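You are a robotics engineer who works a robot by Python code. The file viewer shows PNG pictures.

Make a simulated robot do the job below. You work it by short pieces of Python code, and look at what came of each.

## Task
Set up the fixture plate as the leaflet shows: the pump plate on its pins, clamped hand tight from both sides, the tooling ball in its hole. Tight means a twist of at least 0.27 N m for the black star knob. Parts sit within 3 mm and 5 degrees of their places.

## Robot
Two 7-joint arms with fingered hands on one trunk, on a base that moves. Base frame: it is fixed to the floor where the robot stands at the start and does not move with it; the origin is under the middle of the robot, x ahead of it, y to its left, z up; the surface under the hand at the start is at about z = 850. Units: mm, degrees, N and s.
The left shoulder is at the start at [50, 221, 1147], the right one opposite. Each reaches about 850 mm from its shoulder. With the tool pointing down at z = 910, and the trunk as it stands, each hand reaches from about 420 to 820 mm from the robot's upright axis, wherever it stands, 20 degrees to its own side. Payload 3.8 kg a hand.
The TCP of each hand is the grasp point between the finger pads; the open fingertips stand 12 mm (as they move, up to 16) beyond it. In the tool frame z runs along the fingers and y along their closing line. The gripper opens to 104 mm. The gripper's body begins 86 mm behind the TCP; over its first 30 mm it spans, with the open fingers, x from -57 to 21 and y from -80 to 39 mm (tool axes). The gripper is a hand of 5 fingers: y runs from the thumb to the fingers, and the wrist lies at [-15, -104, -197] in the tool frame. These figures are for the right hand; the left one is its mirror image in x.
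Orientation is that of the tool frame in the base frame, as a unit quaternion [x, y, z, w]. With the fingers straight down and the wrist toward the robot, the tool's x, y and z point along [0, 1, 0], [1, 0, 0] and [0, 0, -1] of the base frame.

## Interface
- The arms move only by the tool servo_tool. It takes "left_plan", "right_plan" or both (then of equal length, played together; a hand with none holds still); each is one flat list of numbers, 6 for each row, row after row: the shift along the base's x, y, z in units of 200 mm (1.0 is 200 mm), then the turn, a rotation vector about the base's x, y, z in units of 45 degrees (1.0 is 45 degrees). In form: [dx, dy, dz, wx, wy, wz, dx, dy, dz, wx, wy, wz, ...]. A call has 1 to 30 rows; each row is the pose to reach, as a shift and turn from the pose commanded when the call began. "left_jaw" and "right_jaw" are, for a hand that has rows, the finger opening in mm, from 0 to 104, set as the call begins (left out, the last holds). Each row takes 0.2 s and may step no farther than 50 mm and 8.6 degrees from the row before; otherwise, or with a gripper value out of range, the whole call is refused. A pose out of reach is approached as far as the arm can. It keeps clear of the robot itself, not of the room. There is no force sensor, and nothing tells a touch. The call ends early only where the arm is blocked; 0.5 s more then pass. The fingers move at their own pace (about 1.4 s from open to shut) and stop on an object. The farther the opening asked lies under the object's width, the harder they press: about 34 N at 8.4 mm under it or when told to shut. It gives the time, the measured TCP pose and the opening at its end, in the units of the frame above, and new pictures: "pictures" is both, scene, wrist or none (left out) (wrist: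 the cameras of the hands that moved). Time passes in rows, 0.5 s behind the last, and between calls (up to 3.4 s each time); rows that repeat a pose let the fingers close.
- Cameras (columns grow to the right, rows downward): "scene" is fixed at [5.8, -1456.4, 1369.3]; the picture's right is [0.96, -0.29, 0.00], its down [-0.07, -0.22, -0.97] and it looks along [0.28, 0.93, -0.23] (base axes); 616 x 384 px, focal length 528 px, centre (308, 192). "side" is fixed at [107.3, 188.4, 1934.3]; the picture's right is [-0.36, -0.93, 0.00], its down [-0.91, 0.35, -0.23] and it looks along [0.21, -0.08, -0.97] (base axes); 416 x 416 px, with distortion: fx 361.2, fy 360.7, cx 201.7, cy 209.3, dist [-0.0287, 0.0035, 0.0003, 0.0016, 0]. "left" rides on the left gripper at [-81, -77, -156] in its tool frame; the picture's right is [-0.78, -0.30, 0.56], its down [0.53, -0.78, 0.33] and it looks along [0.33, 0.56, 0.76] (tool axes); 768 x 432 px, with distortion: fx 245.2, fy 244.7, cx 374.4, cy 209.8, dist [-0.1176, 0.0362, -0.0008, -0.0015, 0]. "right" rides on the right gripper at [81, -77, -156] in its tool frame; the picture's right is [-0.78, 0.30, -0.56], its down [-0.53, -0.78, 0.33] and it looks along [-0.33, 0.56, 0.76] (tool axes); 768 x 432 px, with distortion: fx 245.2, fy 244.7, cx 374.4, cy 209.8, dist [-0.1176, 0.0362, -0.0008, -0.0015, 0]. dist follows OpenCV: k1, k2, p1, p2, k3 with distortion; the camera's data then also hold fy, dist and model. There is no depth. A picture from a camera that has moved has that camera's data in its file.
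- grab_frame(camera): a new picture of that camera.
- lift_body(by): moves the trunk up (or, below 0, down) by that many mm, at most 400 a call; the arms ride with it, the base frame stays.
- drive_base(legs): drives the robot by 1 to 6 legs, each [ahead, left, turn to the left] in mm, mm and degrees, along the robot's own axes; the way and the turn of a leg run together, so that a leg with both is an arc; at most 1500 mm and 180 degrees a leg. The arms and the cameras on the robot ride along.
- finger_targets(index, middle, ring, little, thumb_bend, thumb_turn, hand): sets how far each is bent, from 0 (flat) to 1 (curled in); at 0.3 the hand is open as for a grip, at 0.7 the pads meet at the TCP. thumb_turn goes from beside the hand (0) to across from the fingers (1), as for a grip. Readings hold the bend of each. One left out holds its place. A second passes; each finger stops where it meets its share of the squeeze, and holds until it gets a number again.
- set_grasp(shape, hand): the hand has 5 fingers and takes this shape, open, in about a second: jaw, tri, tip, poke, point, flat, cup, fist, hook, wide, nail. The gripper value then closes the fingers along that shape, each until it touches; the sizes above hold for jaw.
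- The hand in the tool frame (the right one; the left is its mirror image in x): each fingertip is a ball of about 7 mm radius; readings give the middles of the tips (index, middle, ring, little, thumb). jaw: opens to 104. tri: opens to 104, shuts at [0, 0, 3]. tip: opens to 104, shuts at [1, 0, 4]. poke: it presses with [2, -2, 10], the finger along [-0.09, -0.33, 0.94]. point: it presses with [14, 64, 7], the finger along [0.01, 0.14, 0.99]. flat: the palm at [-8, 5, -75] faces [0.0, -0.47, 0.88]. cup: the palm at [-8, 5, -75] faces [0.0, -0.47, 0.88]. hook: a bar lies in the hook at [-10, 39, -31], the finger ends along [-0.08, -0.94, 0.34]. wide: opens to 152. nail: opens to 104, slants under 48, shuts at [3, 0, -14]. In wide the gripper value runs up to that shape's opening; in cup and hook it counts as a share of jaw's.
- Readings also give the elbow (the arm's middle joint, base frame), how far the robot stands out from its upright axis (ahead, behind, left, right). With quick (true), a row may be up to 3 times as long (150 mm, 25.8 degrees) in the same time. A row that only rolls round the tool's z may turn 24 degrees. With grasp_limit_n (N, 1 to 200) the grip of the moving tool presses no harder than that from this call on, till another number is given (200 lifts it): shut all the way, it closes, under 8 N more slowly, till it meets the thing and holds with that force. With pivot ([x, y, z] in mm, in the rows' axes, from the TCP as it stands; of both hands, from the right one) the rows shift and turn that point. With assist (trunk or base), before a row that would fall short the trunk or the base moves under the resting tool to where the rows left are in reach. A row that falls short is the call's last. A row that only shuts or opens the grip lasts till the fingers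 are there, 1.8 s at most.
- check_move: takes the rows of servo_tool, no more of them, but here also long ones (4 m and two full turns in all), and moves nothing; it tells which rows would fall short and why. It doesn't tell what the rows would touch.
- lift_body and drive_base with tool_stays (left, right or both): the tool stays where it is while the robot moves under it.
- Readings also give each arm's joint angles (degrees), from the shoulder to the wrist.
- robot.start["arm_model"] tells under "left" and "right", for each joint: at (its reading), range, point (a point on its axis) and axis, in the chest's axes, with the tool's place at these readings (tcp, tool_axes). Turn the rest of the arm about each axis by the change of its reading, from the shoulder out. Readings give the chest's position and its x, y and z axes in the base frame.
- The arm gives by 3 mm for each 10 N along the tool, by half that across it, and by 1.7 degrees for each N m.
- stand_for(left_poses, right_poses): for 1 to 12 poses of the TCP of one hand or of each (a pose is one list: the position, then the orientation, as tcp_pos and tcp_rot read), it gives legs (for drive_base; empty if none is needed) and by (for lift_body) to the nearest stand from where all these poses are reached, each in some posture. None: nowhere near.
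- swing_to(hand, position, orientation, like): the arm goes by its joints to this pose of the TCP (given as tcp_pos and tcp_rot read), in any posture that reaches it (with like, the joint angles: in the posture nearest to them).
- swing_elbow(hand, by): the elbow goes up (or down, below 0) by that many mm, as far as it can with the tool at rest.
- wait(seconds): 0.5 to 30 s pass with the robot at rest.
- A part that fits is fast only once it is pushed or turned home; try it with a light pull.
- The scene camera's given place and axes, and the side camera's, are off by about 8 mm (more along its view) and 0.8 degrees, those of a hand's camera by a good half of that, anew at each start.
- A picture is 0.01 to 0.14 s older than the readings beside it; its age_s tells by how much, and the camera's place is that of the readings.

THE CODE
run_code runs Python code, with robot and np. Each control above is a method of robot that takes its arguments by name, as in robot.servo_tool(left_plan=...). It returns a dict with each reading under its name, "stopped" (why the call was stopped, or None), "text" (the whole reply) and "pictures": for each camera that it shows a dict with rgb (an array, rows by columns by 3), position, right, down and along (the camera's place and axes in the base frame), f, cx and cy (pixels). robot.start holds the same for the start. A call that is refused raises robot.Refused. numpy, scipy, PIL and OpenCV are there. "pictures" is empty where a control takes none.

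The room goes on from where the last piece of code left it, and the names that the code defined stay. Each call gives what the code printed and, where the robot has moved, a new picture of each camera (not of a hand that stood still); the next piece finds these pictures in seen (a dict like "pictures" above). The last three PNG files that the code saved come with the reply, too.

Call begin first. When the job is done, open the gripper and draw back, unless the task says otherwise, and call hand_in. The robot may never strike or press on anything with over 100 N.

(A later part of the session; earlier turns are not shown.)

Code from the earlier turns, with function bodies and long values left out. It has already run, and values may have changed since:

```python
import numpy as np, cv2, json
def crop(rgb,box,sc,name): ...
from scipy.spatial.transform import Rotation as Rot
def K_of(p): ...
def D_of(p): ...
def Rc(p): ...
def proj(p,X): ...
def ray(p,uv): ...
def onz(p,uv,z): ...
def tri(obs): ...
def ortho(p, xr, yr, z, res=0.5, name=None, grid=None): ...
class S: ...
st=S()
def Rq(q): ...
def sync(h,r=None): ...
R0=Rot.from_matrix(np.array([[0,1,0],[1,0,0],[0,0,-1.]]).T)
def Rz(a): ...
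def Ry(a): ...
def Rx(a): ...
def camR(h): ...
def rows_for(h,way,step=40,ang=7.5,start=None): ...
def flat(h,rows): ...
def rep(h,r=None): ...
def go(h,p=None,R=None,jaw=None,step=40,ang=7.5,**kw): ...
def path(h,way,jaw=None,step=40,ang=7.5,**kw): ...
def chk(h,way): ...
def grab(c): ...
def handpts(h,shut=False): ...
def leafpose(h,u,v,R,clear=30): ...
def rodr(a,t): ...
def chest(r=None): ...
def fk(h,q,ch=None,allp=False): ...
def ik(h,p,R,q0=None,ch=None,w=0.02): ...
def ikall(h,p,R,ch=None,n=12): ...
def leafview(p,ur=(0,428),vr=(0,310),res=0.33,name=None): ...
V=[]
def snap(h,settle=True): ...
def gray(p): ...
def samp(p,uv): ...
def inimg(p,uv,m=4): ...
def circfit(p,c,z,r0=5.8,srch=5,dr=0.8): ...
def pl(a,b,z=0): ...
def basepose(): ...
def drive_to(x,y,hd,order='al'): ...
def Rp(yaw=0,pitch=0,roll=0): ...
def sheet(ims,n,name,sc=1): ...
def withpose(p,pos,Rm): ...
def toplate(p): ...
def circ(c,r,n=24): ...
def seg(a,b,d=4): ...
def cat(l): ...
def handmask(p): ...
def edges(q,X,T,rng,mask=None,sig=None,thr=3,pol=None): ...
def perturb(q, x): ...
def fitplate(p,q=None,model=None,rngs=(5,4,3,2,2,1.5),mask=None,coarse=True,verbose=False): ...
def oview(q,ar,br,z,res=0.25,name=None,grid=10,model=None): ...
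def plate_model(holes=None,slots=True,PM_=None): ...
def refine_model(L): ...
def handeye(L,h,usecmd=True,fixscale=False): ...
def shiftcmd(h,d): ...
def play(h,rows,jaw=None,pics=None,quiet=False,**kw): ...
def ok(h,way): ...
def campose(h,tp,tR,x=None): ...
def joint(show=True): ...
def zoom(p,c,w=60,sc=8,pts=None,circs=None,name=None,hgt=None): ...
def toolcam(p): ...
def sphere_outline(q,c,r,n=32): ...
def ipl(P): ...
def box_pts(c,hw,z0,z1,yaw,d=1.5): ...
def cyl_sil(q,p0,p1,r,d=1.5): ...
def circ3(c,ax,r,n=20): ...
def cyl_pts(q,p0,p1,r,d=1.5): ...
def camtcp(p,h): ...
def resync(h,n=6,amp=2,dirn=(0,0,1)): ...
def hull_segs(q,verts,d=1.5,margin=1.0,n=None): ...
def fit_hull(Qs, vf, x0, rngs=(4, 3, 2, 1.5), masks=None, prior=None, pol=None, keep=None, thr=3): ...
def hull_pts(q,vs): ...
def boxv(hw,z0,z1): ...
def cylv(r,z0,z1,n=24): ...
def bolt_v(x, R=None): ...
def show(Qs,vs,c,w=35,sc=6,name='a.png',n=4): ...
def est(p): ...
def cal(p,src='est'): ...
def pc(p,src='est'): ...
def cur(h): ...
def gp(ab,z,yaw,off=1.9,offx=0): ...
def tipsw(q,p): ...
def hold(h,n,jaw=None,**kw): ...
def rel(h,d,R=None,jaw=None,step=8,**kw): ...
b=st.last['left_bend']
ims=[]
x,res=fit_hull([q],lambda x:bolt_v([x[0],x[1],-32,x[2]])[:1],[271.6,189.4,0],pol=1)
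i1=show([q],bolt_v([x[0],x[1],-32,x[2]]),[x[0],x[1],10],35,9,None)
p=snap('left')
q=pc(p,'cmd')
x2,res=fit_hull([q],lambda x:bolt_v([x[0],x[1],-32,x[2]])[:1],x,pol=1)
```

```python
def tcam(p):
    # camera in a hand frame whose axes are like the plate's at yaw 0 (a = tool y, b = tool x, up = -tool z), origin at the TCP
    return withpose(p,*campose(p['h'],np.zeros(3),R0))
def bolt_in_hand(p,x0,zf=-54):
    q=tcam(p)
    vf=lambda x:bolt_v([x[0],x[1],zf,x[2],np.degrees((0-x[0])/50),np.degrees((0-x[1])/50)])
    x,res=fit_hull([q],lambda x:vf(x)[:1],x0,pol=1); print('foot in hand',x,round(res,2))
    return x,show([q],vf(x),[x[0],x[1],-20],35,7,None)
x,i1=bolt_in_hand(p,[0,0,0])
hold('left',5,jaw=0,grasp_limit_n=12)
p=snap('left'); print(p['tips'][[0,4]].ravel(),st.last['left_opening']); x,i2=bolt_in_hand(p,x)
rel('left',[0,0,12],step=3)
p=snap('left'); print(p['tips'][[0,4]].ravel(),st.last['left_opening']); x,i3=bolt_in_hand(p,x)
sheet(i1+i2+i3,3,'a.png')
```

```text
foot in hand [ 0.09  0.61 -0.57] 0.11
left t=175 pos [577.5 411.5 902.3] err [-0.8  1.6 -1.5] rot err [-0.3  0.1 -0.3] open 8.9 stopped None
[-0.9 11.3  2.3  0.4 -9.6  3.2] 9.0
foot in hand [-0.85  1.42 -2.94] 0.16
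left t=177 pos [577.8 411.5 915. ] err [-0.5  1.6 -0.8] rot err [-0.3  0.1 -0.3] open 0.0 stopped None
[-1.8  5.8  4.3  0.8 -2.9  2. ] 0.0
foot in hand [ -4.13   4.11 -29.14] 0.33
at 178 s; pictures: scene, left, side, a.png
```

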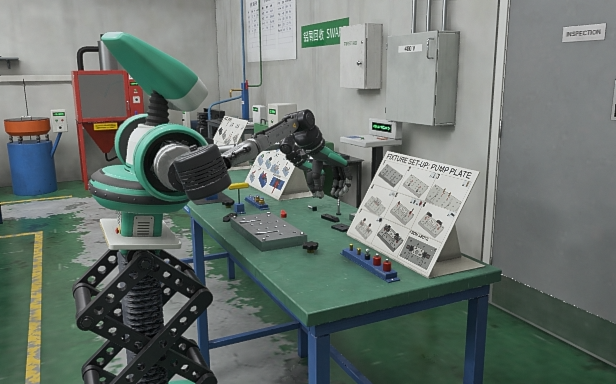

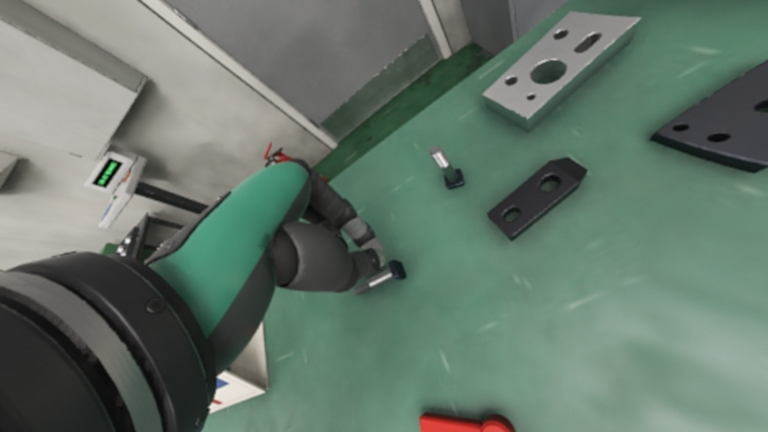

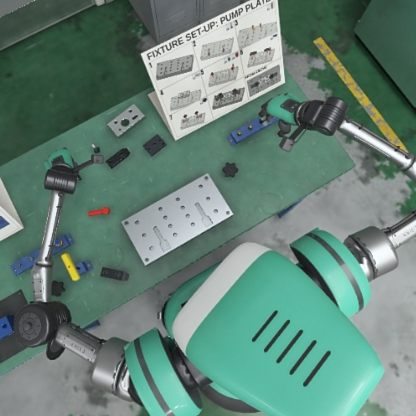

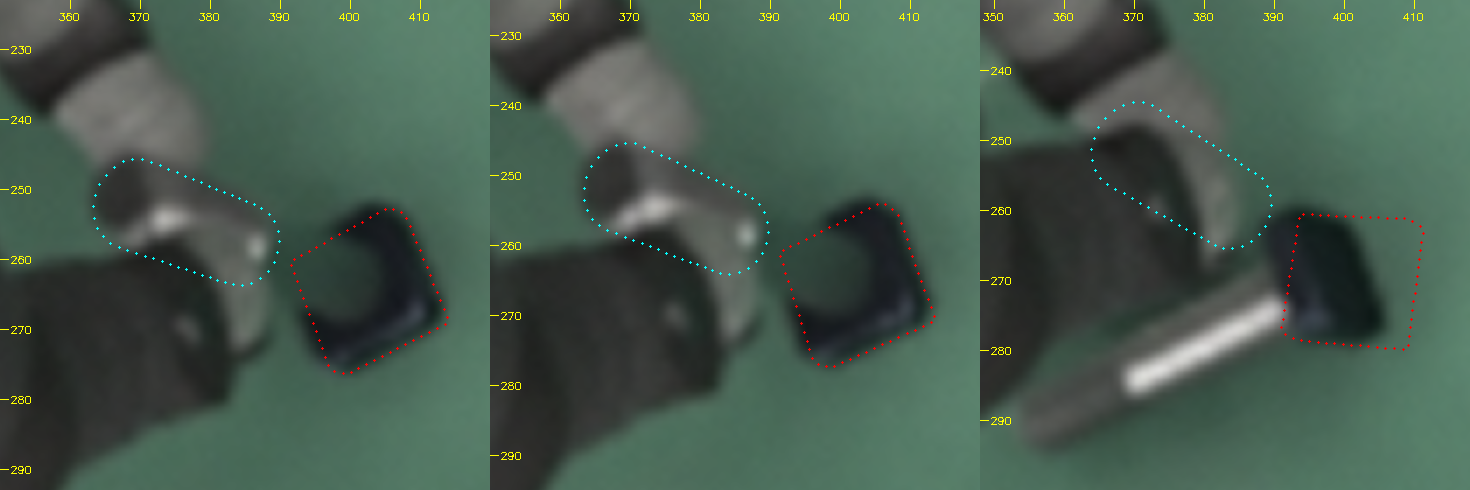

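```python
rel('left',[0,0,30],jaw=28,step=10)
go('left',pl(268,250,45),Rp(0))
p1=snap('left')
go('left',pl(250,200,45),Rp(-50))
p2=snap('left')
Q=[pc(p1),pc(p2)]
sheet([oview(q,(230,310),(160,270),-26,0.16,grid=10) for q in Q],2,'a.png')
```

```text
left t=179 pos [577.4 411.8 946.5] err [-0.9  1.9  0.7] rot err [-0.3 -0.  -0.3] open 29.1 stopped None
left t=180 pos [563.7 471.7 926.5] err [-0.5  2.8 -0.3] rot err [-0.4  0.  -0.3] open 29.4 stopped None
left t=182 pos [554.9 416.1 927. ] err [ 0.1 -0.5  0.2] rot err [-0.1 -0.  -0.6] open 29.4 stopped None
at 183 s; pictures: scene, left, side, a.png
```

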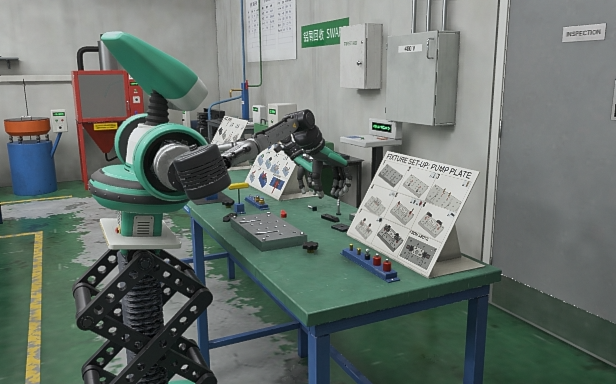

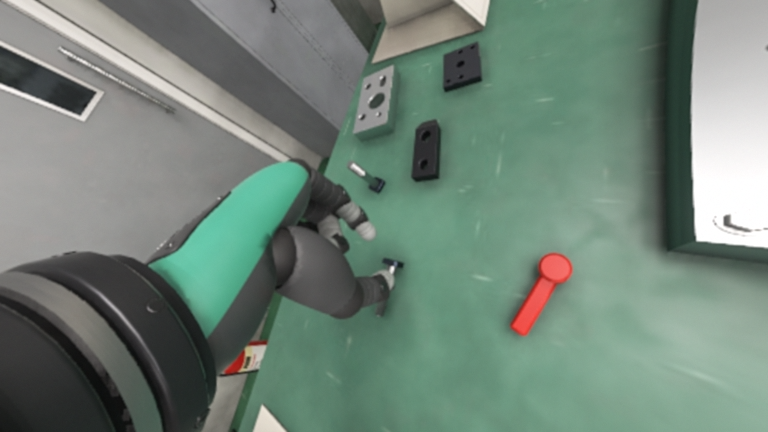

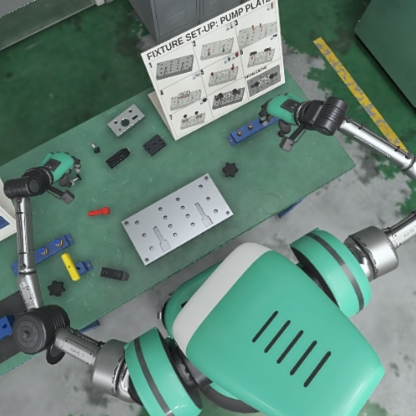

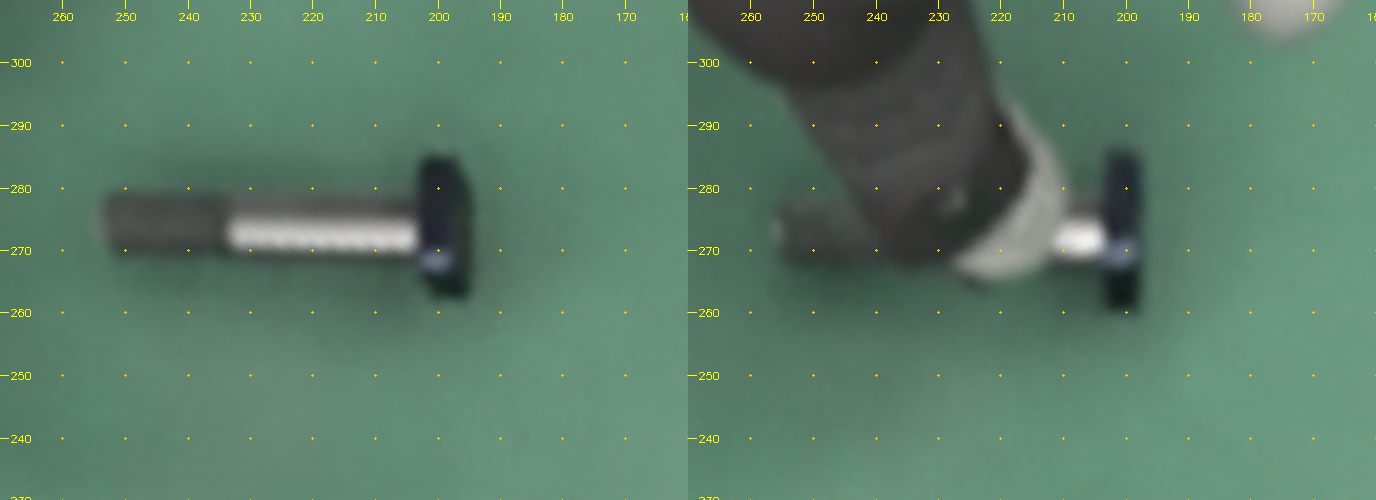

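```python
def lbolt(foot,tip,roll=0):
    foot=np.array(foot,float); d=np.array(tip,float)-foot; d/=np.linalg.norm(d)
    e1=np.array([1.,0,0]) if abs(d[0])<0.8 else np.array([0,1.,0]); e1=Rot.from_rotvec(d*np.radians(roll)).apply(e1-d*(e1@d)); e1/=np.linalg.norm(e1); M=np.stack([e1,np.cross(d,e1),d],1)
    return [foot+v@M.T for v in(boxv(8,0,5),cylv(4.8,36,59),cylv(4.8,5,36))]
go('left',pl(273.5,246,10),Rp(0),jaw=24)
resync('left',8)
p=snap('left'); q=pc(p,'cmd')
vf=lambda x:lbolt([x[0],x[1],-24],[x[2],x[1]+59,-27.4])
x,res=fit_hull([q],lambda x:vf(x)[:1],[273.5,197,273.5],pol=1,prior=[0,0,1]); print(x,res)
show([q],vf(x),[273,230,-25],45,9)
```

```text
left t=184 pos [572.7 468.6 892.4] err [2.5 2.7 0.6] rot err [-0.4 -0.3 -0.2] open 22.6 stopped None
resync left [-0.09  0.62 -0.32 -0.34 -0.21 -0.34] sd [1.09 0.68 0.72 0.05 0.04 0.04]
[272.43 197.65 276.97] 0.3798094875879625
at 190 s; pictures: scene, left, side, a.png
```

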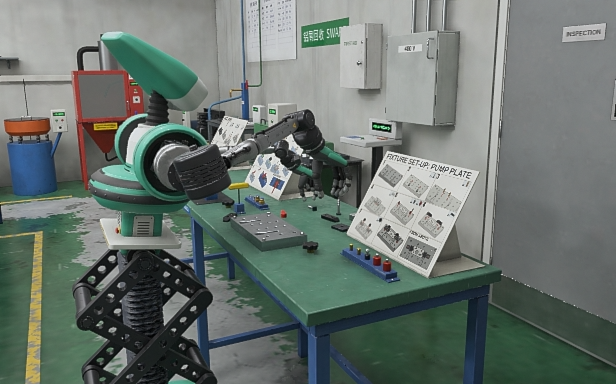

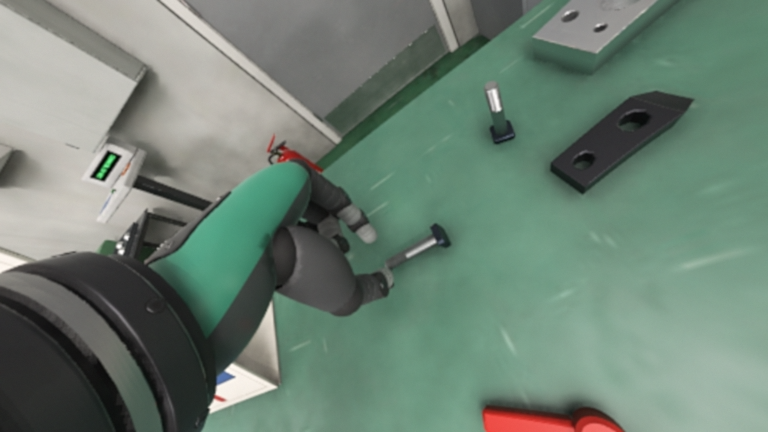

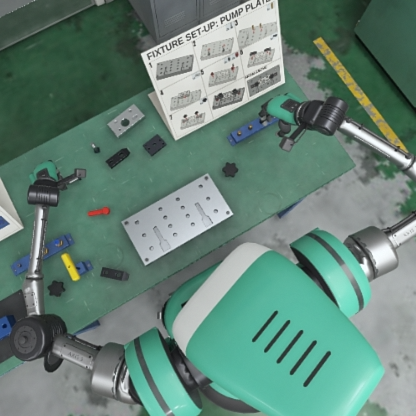

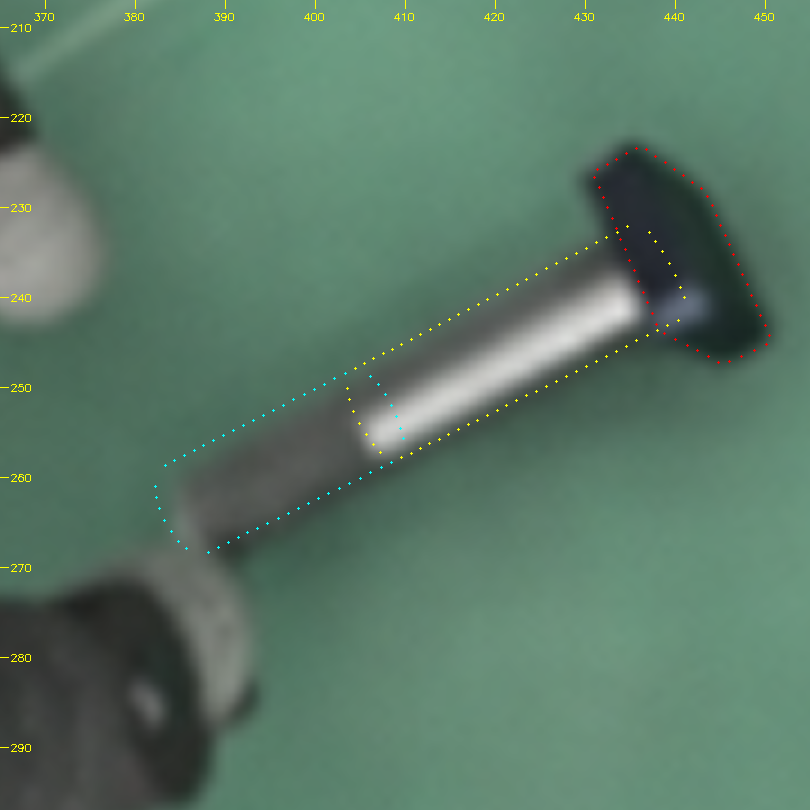

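```python
go('left',pl(274.6,246.5,5),Rp(1),quiet=True)
go('left',pl(274.6,246.5,-15),Rp(1),step=7,quiet=True)
go('left',pl(274.6,246.5,-22.3),Rp(1),step=2)
def both(h,c=(390,250),w=45,sc=5,cs=None):
    p=snap(h); print('open',st.last[h+'_opening'],p['tips'][[0,1,4]].ravel()); ims=[zoom(p,c,w,sc)]
    s_=grab('scene'); u=proj(s_,st.cmd[h][0])+np.array([-2,2]); ims.append(zoom(s_,u,w*sc//9,9)); return p,ims
p,i0=both('left')
hold('left',9,jaw=0,grasp_limit_n=4)
p,i1=both('left')
rel('left',[0,0,15],step=3)
p,i2=both('left')
sheet([i0[0],i1[0],i2[0],i0[1],i1[1],i2[1]],3,'a.png')
```

```text
left t=192 pos [571.3 466.6 862.6] err [0.1 0.  3.1] rot err [ 0.3 -0.1  0.2] open 22.7 stopped None
open 26.9 [ -0.6  18.6   3.    9.6  -4.1 -47.4  -0.2 -19.4   3.1]
left t=195 pos [571.8 466.7 862.7] err [0.6 0.1 3.2] rot err [ 0.3 -0.1  0.1] open 4.3 stopped None
open 4.3 [ -1.5   8.7   3.8   9.7  -3.1 -55.1  -0.1 -10.4   2.7]
left t=197 pos [571.7 468.5 874.6] err [0.5 1.9 0.1] rot err [0.4 0.1 0.1] open 3.8 stopped None
open 0.0 [ -1.7   3.6   3.8   9.1  -3.8 -47.9  -0.5  -7.3   2.8]
at 198 s; pictures: scene, left, side, a.png
```

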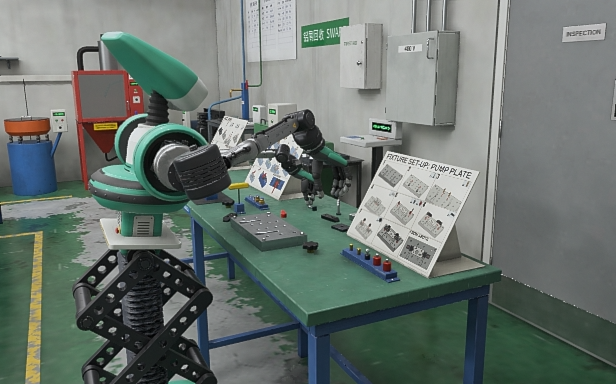

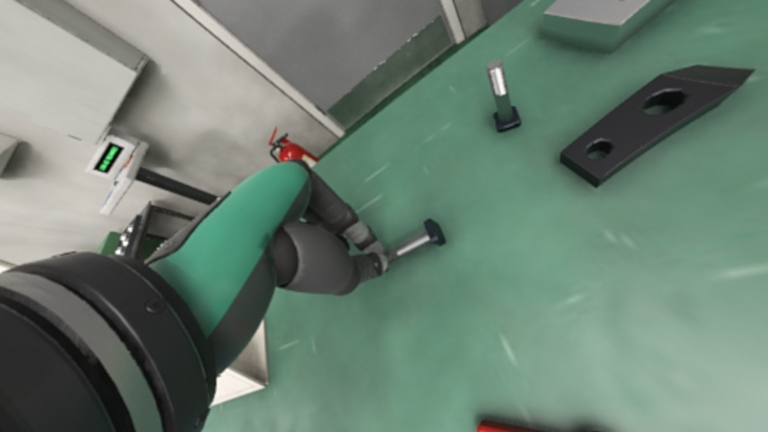

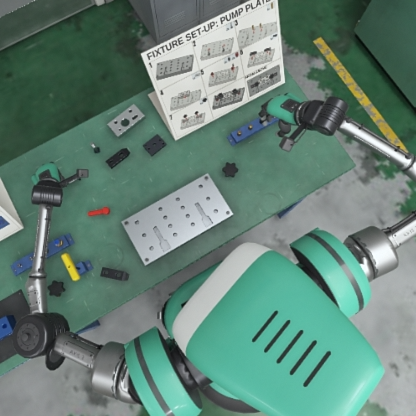

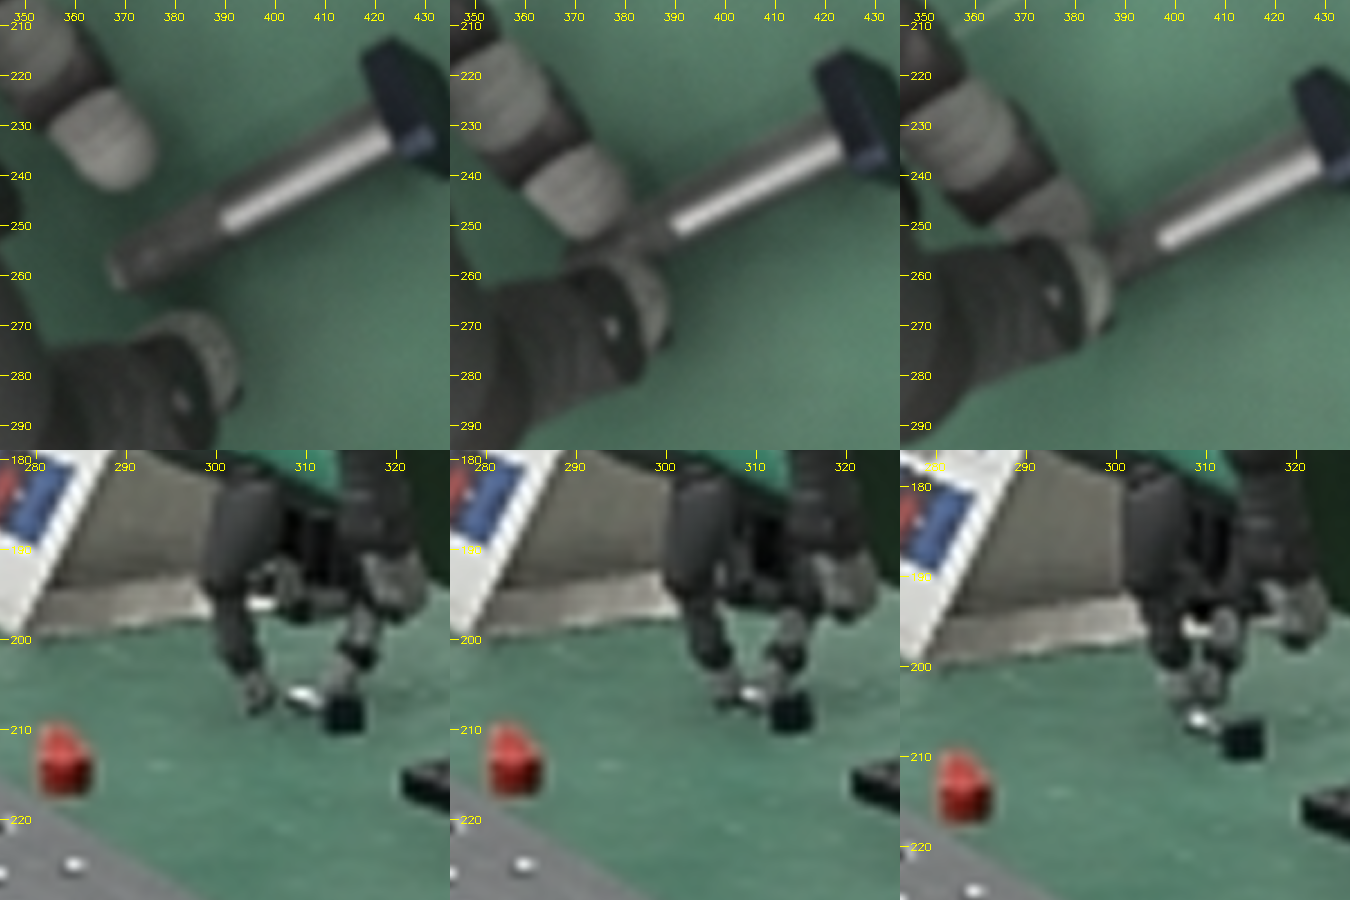

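```python
go('left',pl(274.6,246.5,25),Rp(1),step=10,quiet=True)
st.last=robot.set_grasp(shape='nail',hand='left')
ims=[];ims2=[]
for j in(40,20,10,0):
    hold('left',8 if j in(40,0) else 4,jaw=j,quiet=True,grasp_limit_n=5)
    p,i=both('left',(380,245)); ims.append(i[0]); ims2.append(i[1])
sheet(ims+ims2,4,'a.png',0.8)
```

```text
open 40.5 [ -2.5  26.9 -12.7   9.5  -3.9 -46.2  -0.8 -28.3 -15. ]
open 20.5 [ -2.9  17.2 -13.9   8.9  -4.  -48.2  -2.  -17.6 -15.6]
open 10.7 [ -2.2  12.2 -13.6   9.9  -3.7 -47.2  -1.8 -13.  -15.1]
open 0.0 [ -4.9   3.7 -13.9   8.8  -3.9 -57.3  -3.2  -7.4 -15.5]
at 211 s; pictures: scene, left, side, a.png
```

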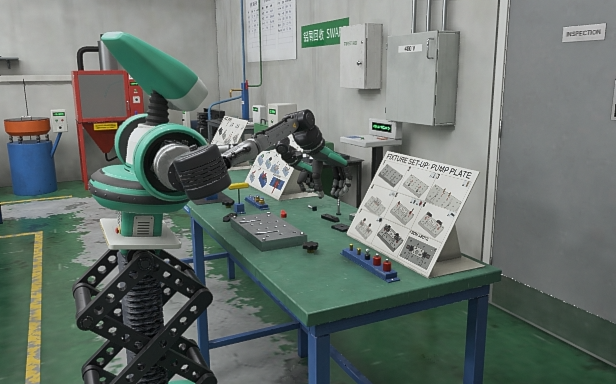

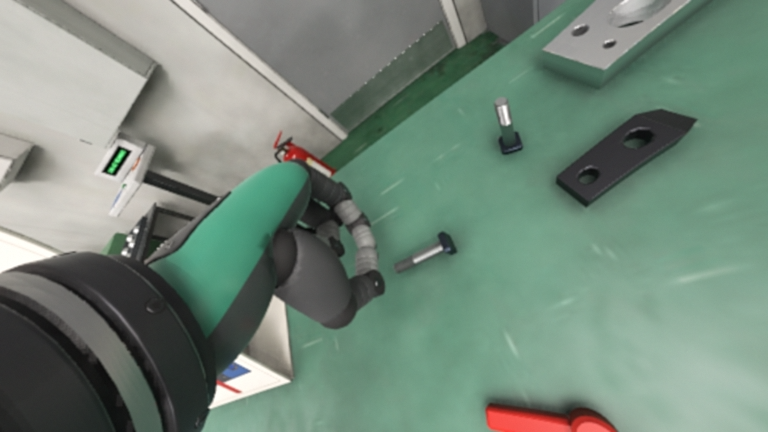

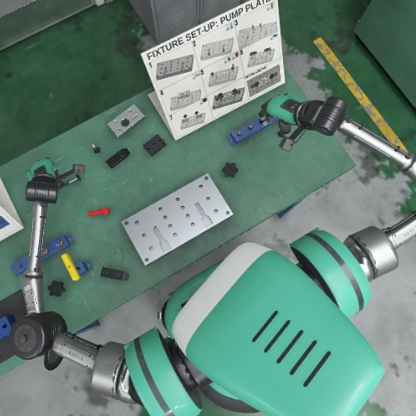

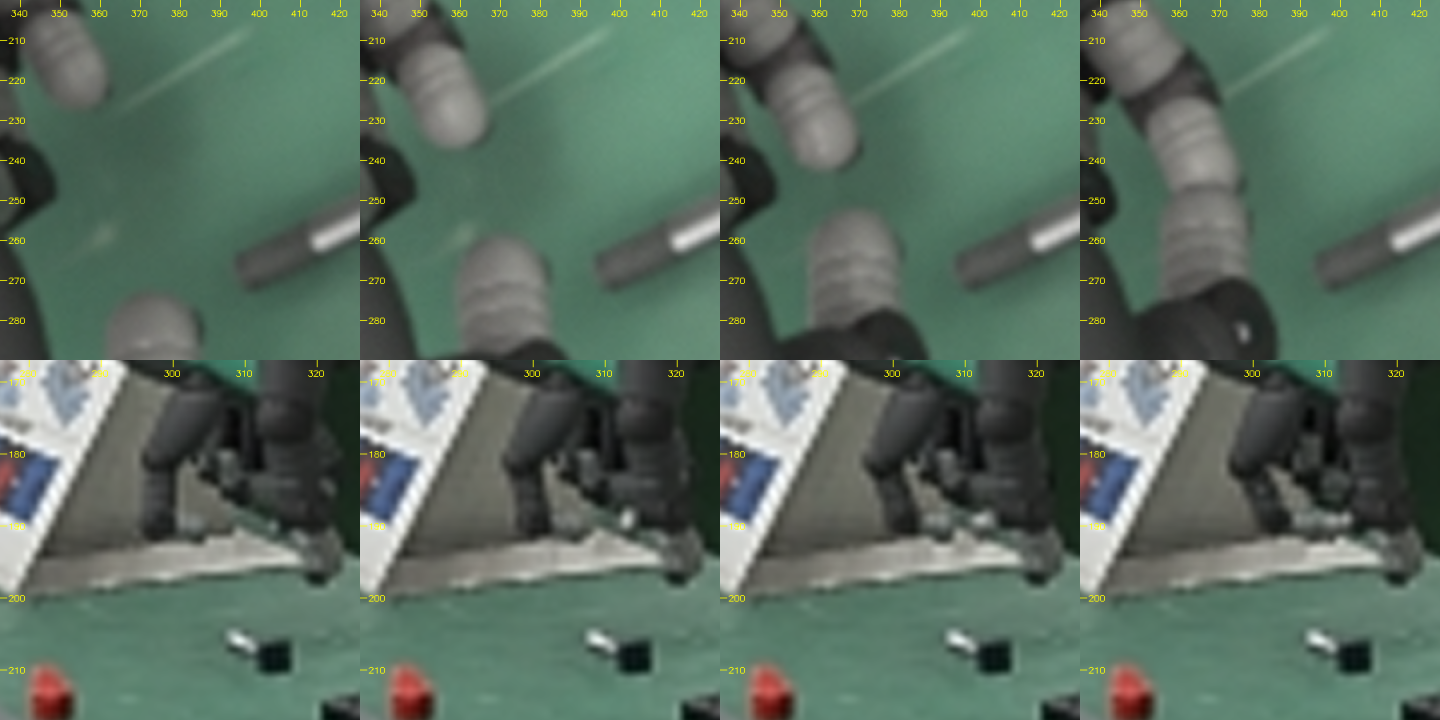

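```python
hold('left',4,jaw=22,quiet=True)
go('left',pl(275,249,0),Rp(1),step=10,quiet=True)
p=snap('left'); q=pc(p)
x,res=fit_hull([q],lambda x:vf(x)[:1],[273.5,197,274.5],pol=1,prior=[0,0,1]); print(x,res)
show([q],vf(x),[273,230,-25],45,7,'b.png')
go('left',pl(275,249,-33),Rp(1),step=7)
for z in(-36,-38,-40,-42):
    go('left',pl(275,249,z),Rp(1),step=2); print(np.array(st.last['left_fingertips'])[[0,4]].ravel())
p,i0=both('left')
sheet(i0,2,'a.png')
```

```text
[272.63 199.3  274.61] 0.2568662214034445
left t=215 pos [572.3 468.  849.9] err [ 1.1 -1.1  1.1] rot err [0.3 0.2 0.1] open 22.4 stopped None
left t=216 pos [570.7 466.6 844.9] err [-0.5 -2.5 -0.9] rot err [0.3 0.2 0.1] open 22.4 stopped None
[ -2.4  17.5 -13.5  -2.9 -18.6 -15.2]
left t=216 pos [570.7 468.9 844.3] err [-0.5 -0.2  0.5] rot err [0.3 0.2 0.1] open 22.4 stopped None
[ -2.4  17.5 -13.5  -2.9 -18.6 -15.2]
left t=217 pos [570.3 468.  843.1] err [-0.9 -1.1  1.3] rot err [ 0.2 -0.1  0.1] open 22.9 stopped None
[ -3.   18.3 -14.4  -2.9 -18.6 -15.2]
left t=218 pos [570.7 468.  843.4] err [-0.5 -1.1  3.6] rot err [ 0.3 -0.2  0.1] open 21.8 stopped None
[ -3.6  16.7 -14.4  -2.9 -18.6 -15.2]
open 21.9 [ -3.6  16.7 -14.4   9.   -3.4 -46.9  -2.9 -18.6 -15.2]
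at 218 s; pictures: scene, left, side, b.png, a.png
```

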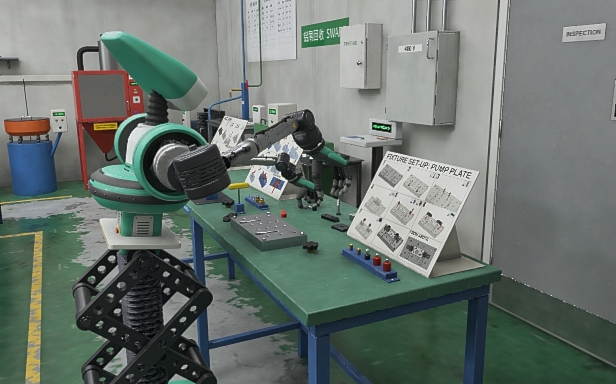

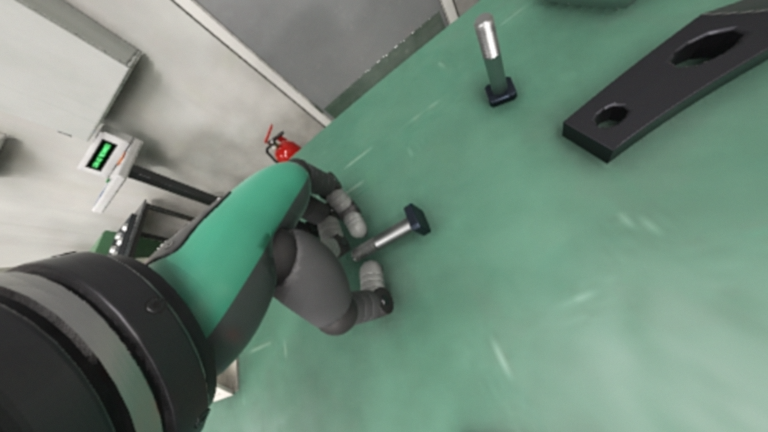

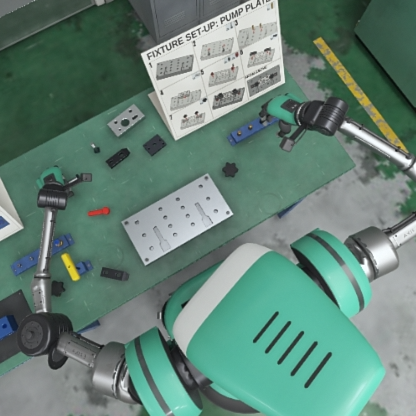

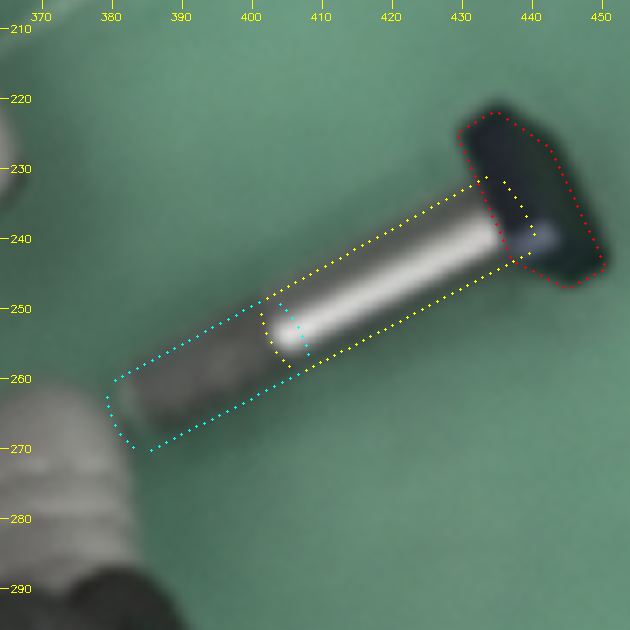

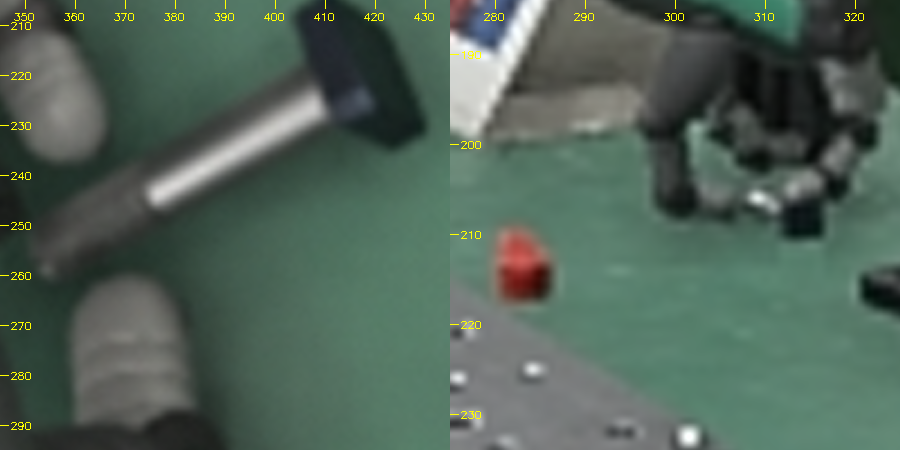

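```python
go('left',pl(275,249,-40.5),Rp(1),step=2,quiet=True)
hold('left',9,jaw=0,grasp_limit_n=5)
p,i1=both('left')
rel('left',[0,0,15],step=4)
p,i2=both('left')
sheet([i1[0],i2[0],i1[1],i2[1]],2,'a.png')
```

```text
left t=221 pos [572.5 469.6 842.5] err [1.3 0.5 1.2] rot err [ 0.3 -0.2  0.1] open 5.9 stopped None
open 5.9 [ -4.1   7.6 -14.6   7.9  -3.6 -56.7  -1.6 -11.8 -16.5]
left t=223 pos [571.8 468.2 855.9] err [ 0.6 -0.9 -0.4] rot err [0.2 0.1 0.1] open 5.1 stopped None
open 4.8 [ -4.1   7.6 -14.6   8.6  -3.  -56.2  -2.4 -12.2 -15.9]
at 223 s; pictures: scene, left, side, a.png
```

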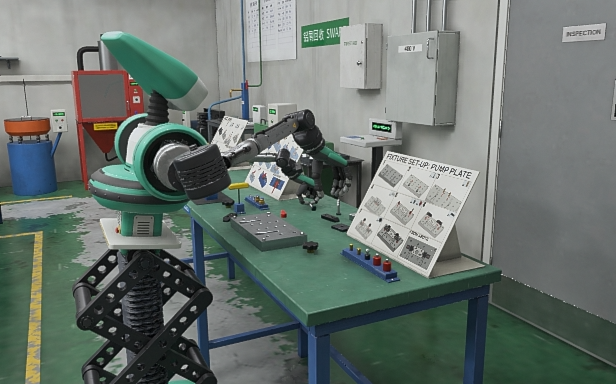

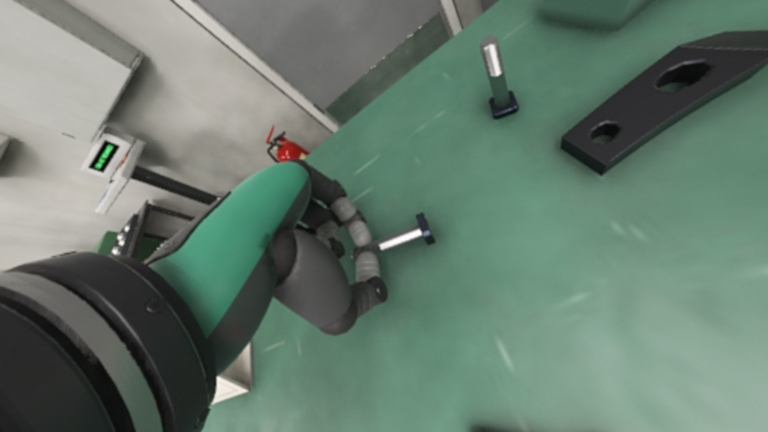

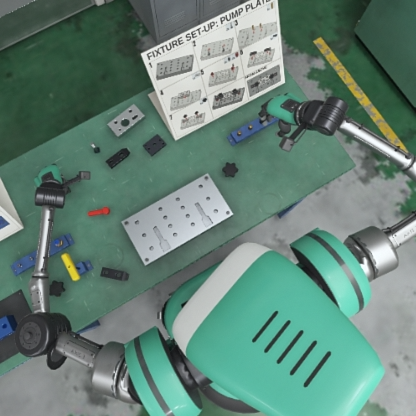

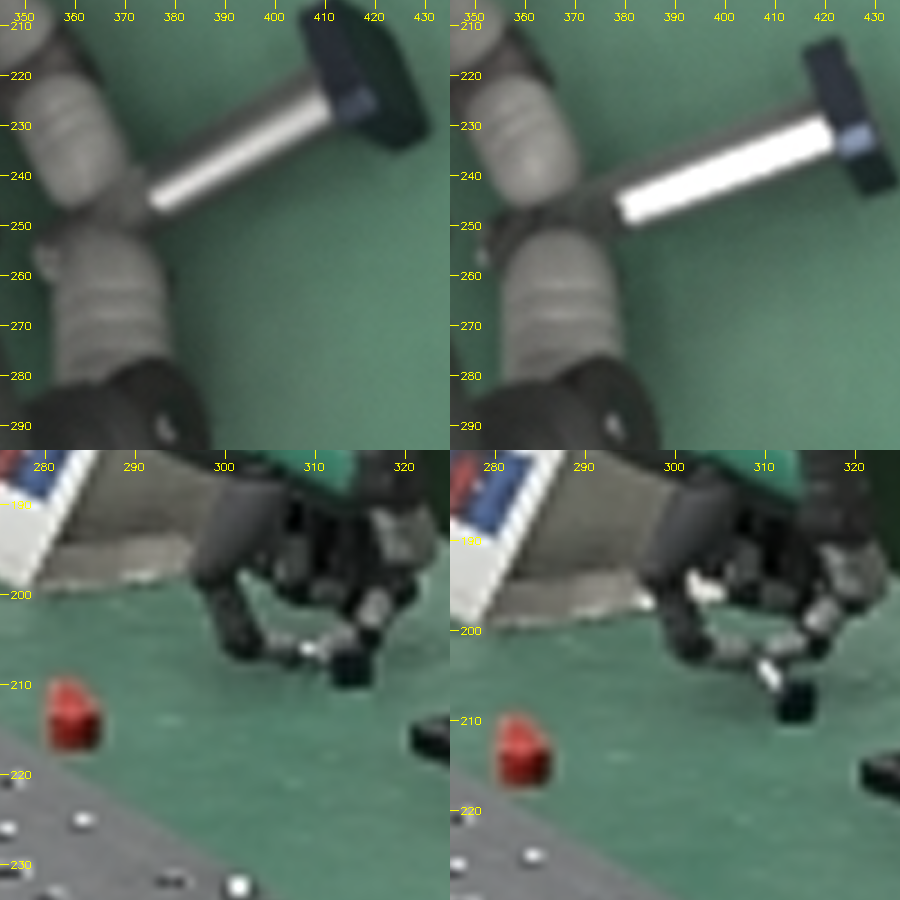

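```python
def arc_tcp(th):
    t=np.radians(th); b=198.5+47.3*np.cos(t)-8*np.sin(t); z=-32+47.3*np.sin(t)+8*np.cos(t)
    return pl(275,b+3.2,z-15.3+0.8)
ims=[];ims2=[]
for a0,a1 in((20,45),(48,70),(72,82)):
    play('left',[(arc_tcp(t),Rp(1)) for t in np.arange(a0,a1+.1,3.5 if a1<80 else 2.5)])
    p,i=both('left'); ims.append(i[0]); ims2.append(i[1])
    if st.last['left_opening']<2.5: break
sheet(ims+ims2,len(ims),'a.png')
```

```text
left t=225 pos [573.3 450.7 875.3] err [-1.1  0.5  1.2] rot err [0.2 0.1 0.1] open 4.7 stopped None
open 4.7 [ -4.1   7.6 -14.6   8.6  -3.  -56.2  -2.4 -12.2 -15.9]
left t=227 pos [576.7 430.8 882.3] err [-0.9 -1.   0. ] rot err [0.2 0.1 0.1] open 4.7 stopped None
open 4.7 [ -4.1   7.6 -14.6   8.6  -3.  -56.2  -2.4 -12.2 -15.9]
left t=229 pos [578.8 422.3 883.7] err [-0.6  1.1  0.5] rot err [0.2 0.1 0.1] open 3.8 stopped None
open 3.8 [ -4.    8.4 -13.3   8.2  -2.8 -55.4  -3.6 -12.2 -14.8]
at 230 s; pictures: scene, left, side, a.png
```

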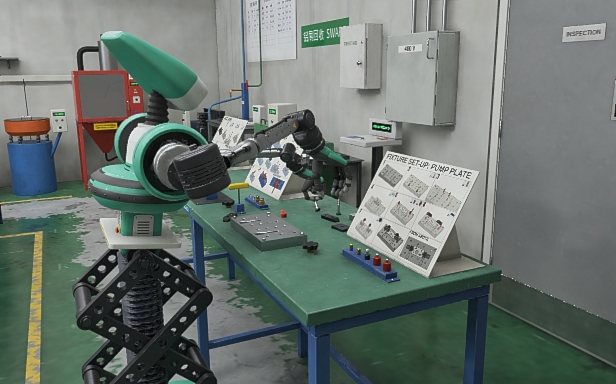

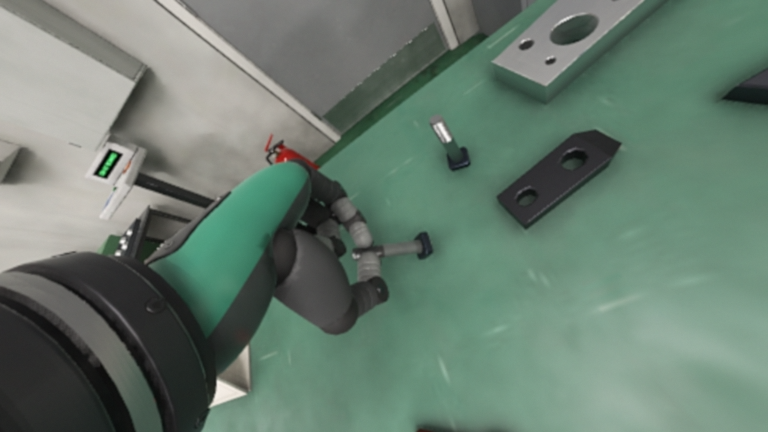

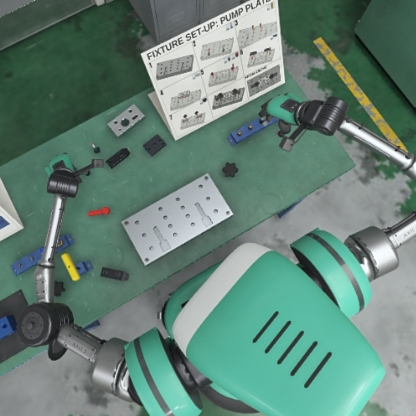

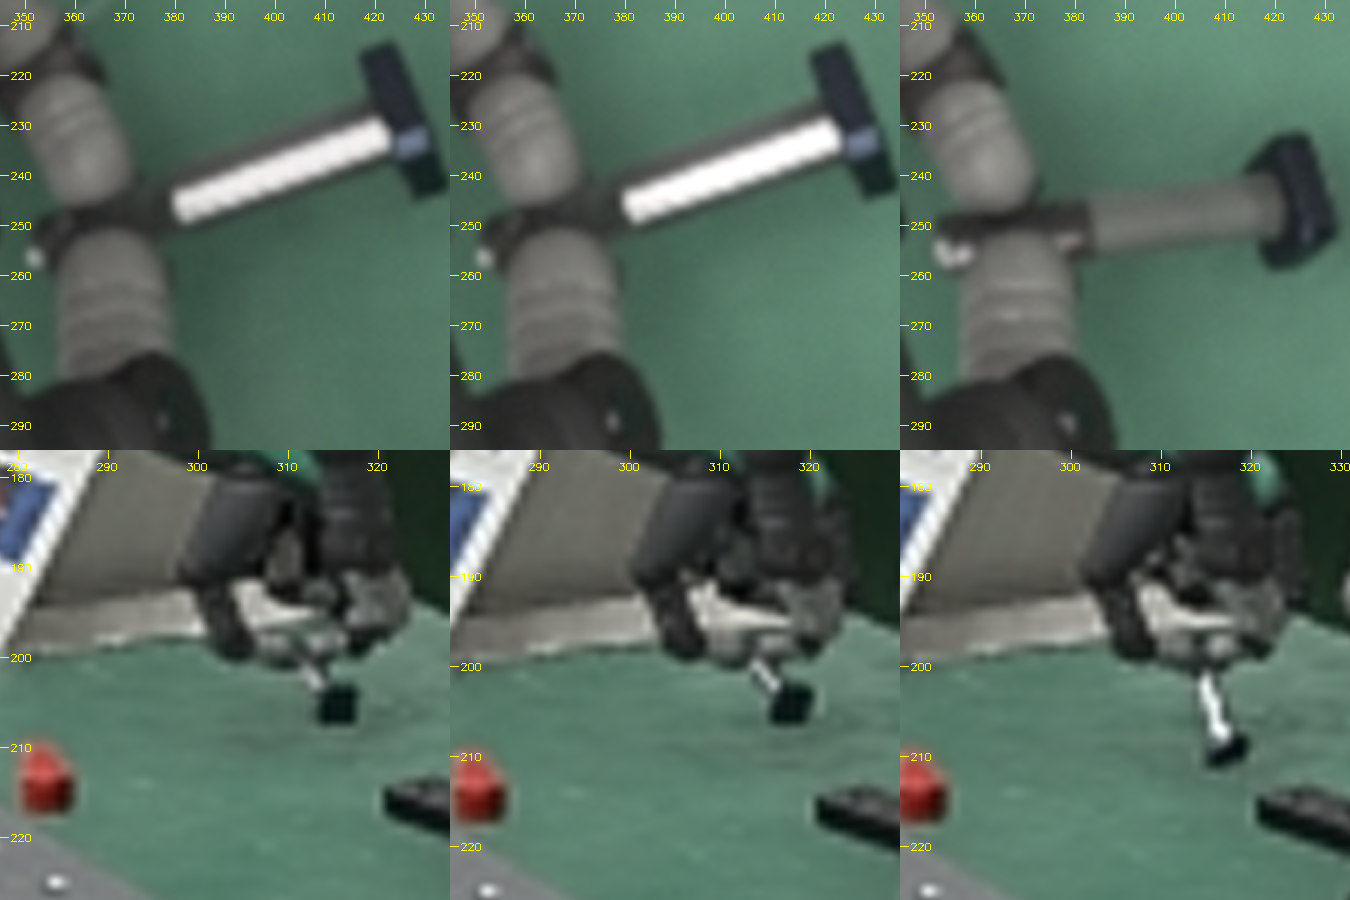

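```python
def hbolt(P,L,phi,psi,roll):
    # P pinch point on the axis, L to the foot, phi: lean of the foot toward -b, psi: toward +a
    Rm=Rx(-phi)*Ry(-psi)*Rz(roll)
    return [np.array(P)+Rm.apply(v-[0,0,L]) for v in(boxv(8,0,5),cylv(4.7,35,58),cylv(4.8,5,35))]
p=V[-1]; q=tcam(p)
best=[]
for phi0 in(30,40,50):
    vf=lambda x:hbolt([x[0],x[1],14.5],x[2],x[3],x[4],x[5])
    x,res=fit_hull([q],lambda x:[vf(x)[0],vf(x)[2]],[-2,-3.5,48,phi0,0,0],prior=[1,1,.5,0.01,.05,.05],keep=lambda q,bi,X,x:(np.linalg.norm(X-[x[0],x[1],14.5],axis=1)>15)*((bi==0)|(np.linalg.norm(X-[x[0],x[1],14.5],axis=1)<38))); print(x,res); best.append((res,x))
x=min(best,key=lambda t:t[0])[1]
show([q],vf(x),[0,-15,0],50,8)
```

```text
[ 0.81 -3.48 47.61 28.17 -5.94 -7.86] 0.23831001345097236
[-0.68 -0.66 47.91 48.27 -6.88 -2.14] 0.2098332401493299
[ -0.02  -3.49  43.96  68.28 -11.43  47.48] 0.22029161011912715
at 230 s; pictures: a.png
```

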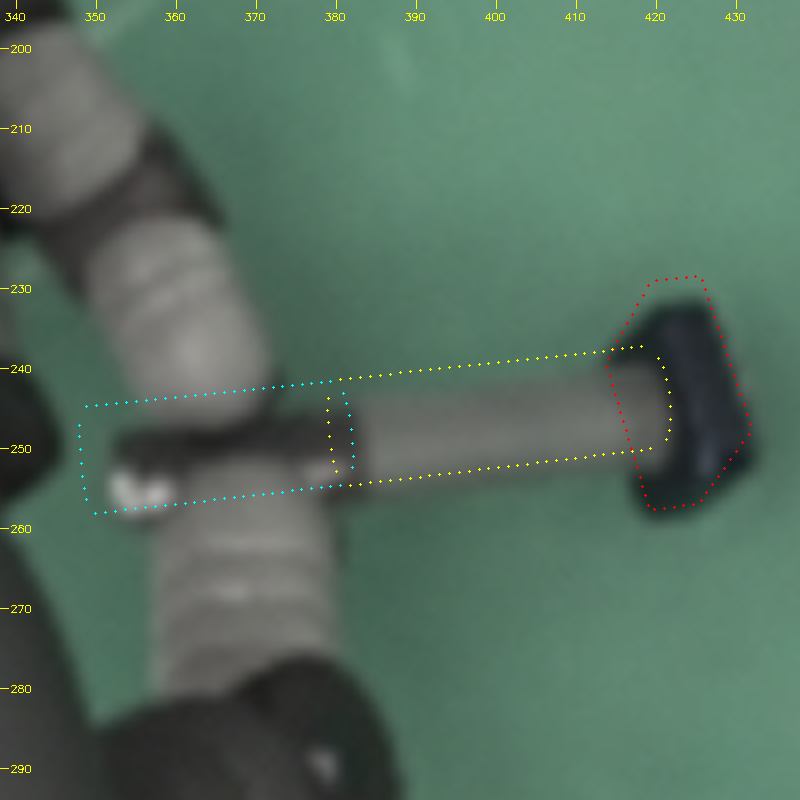

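```python
def hbolt(P,L,phi,psi,roll,r=4,hw=7.7,ht=5):
    Rm=Rx(-phi)*Ry(-psi)*Rz(roll)
    return [np.array(P)+Rm.apply(v-[0,0,L]) for v in(boxv(hw,0,ht),cylv(r,35,58),cylv(r,ht,35))]
best=[]
for phi0 in(25,32,40,48):
  for psi0 in (-8,-3):
    vf=lambda x:hbolt([x[0],x[1],14.5],x[2],x[3],x[4],x[5])
    x,res=fit_hull([q],lambda x:[vf(x)[0],vf(x)[2]],[-2.5,-3.5,46,phi0,psi0,0],rngs=(4,3,3,2,2,1.5),prior=[2,2,.3,0.01,.05,.05],pol=1,keep=lambda q,bi,X,x:(np.linalg.norm(X-[x[0],x[1],14.5],axis=1)>15)*((bi==0)|(np.linalg.norm(X-[x[0],x[1],14.5],axis=1)<36))); print(x,res); best.append((res,x))
x=min(best,key=lambda t:t[0])[1]
a=show([q],vf(x),[0,-15,0],45,7,None)[0]
sd=grab('side'); b=zoom(sd,proj(sd,st.cmd['left'][0]),35,9)
sheet([a,b],2,'a.png')
```

```text
[ -2.49  -3.49  45.31  28.36 -14.16 -14.16] 0.19693940724543516
[ -2.54  -3.48  42.93  36.19  -6.22 -11.13] 0.2039442514421398
[ -2.53  -3.48  42.65  36.88  -6.58 -11.51] 0.19881628856725975
[ -2.54  -3.48  42.93  36.21  -6.24 -11.07] 0.20079696457879448
[-6.37 -3.51 43.9  49.56 -4.   -7.53] 0.1297796414844139
[-6.38 -3.51 43.9  49.54 -3.97 -7.53] 0.13027244209404948
[-6.37 -3.51 43.9  49.56 -4.   -7.53] 0.12976618440393914
[  4.31  -3.5   47.87  42.2  -11.68  -3.23] 0.23133747327831927
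at 230 s; pictures: a.png
```

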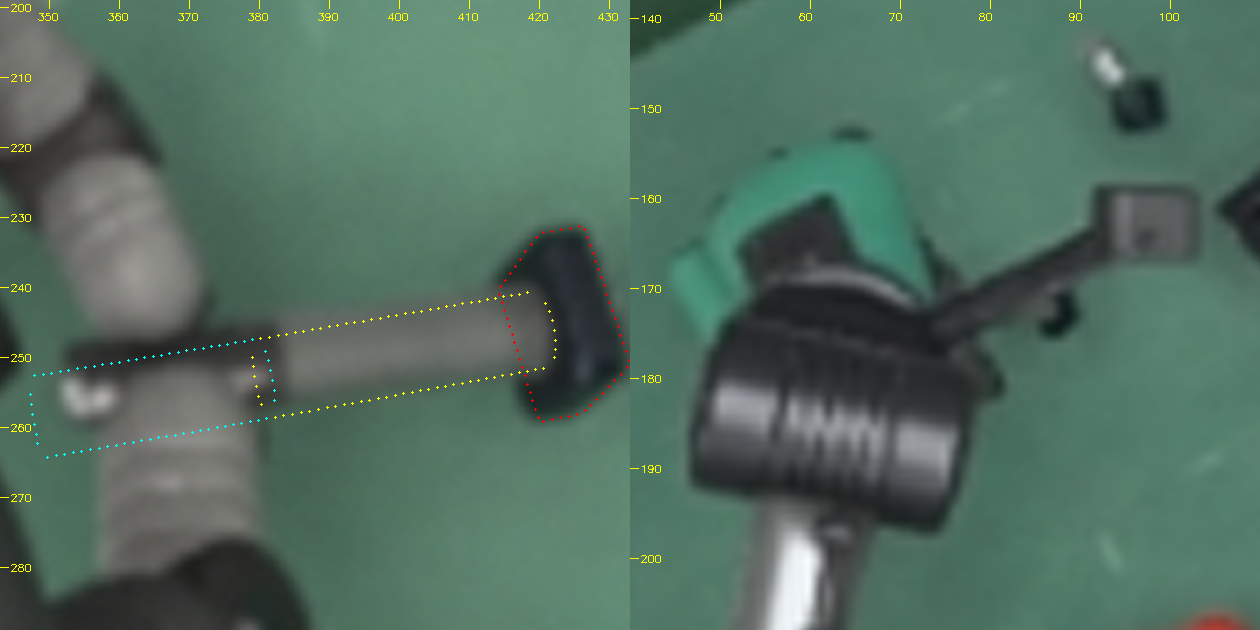

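```python
way=[(pl(60,-150,150),Rp(40)),(pl(190,70,70),Rp(55,-10,20))]
if ok('right',way):
    path('right',way); resync('right',4)
    pr=snap('right'); pl_=snap('left'); qr=pc(pr); ql=pc(pl_)
    c=cur('left')+[0,-15,0]; print(c)
    sheet([zoom(ql,proj(ql,c),45,7),zoom(qr,proj(qr,c),45,7)],2,'a.png')
```

```text
right t=233 pos [517.4 273.9 952.7] err [-0.1 -4.5  0.9] rot err [-0.2 -0.1  0.2] open 29.3 stopped None
resync right [ 1.07 -4.25  0.17 -0.17 -0.17  0.09] sd [0.74 0.72 0.53 0.03 0.1  0.03]
[275.   185.36   1.45]
at 236 s; pictures: scene, right, side, a.png
```

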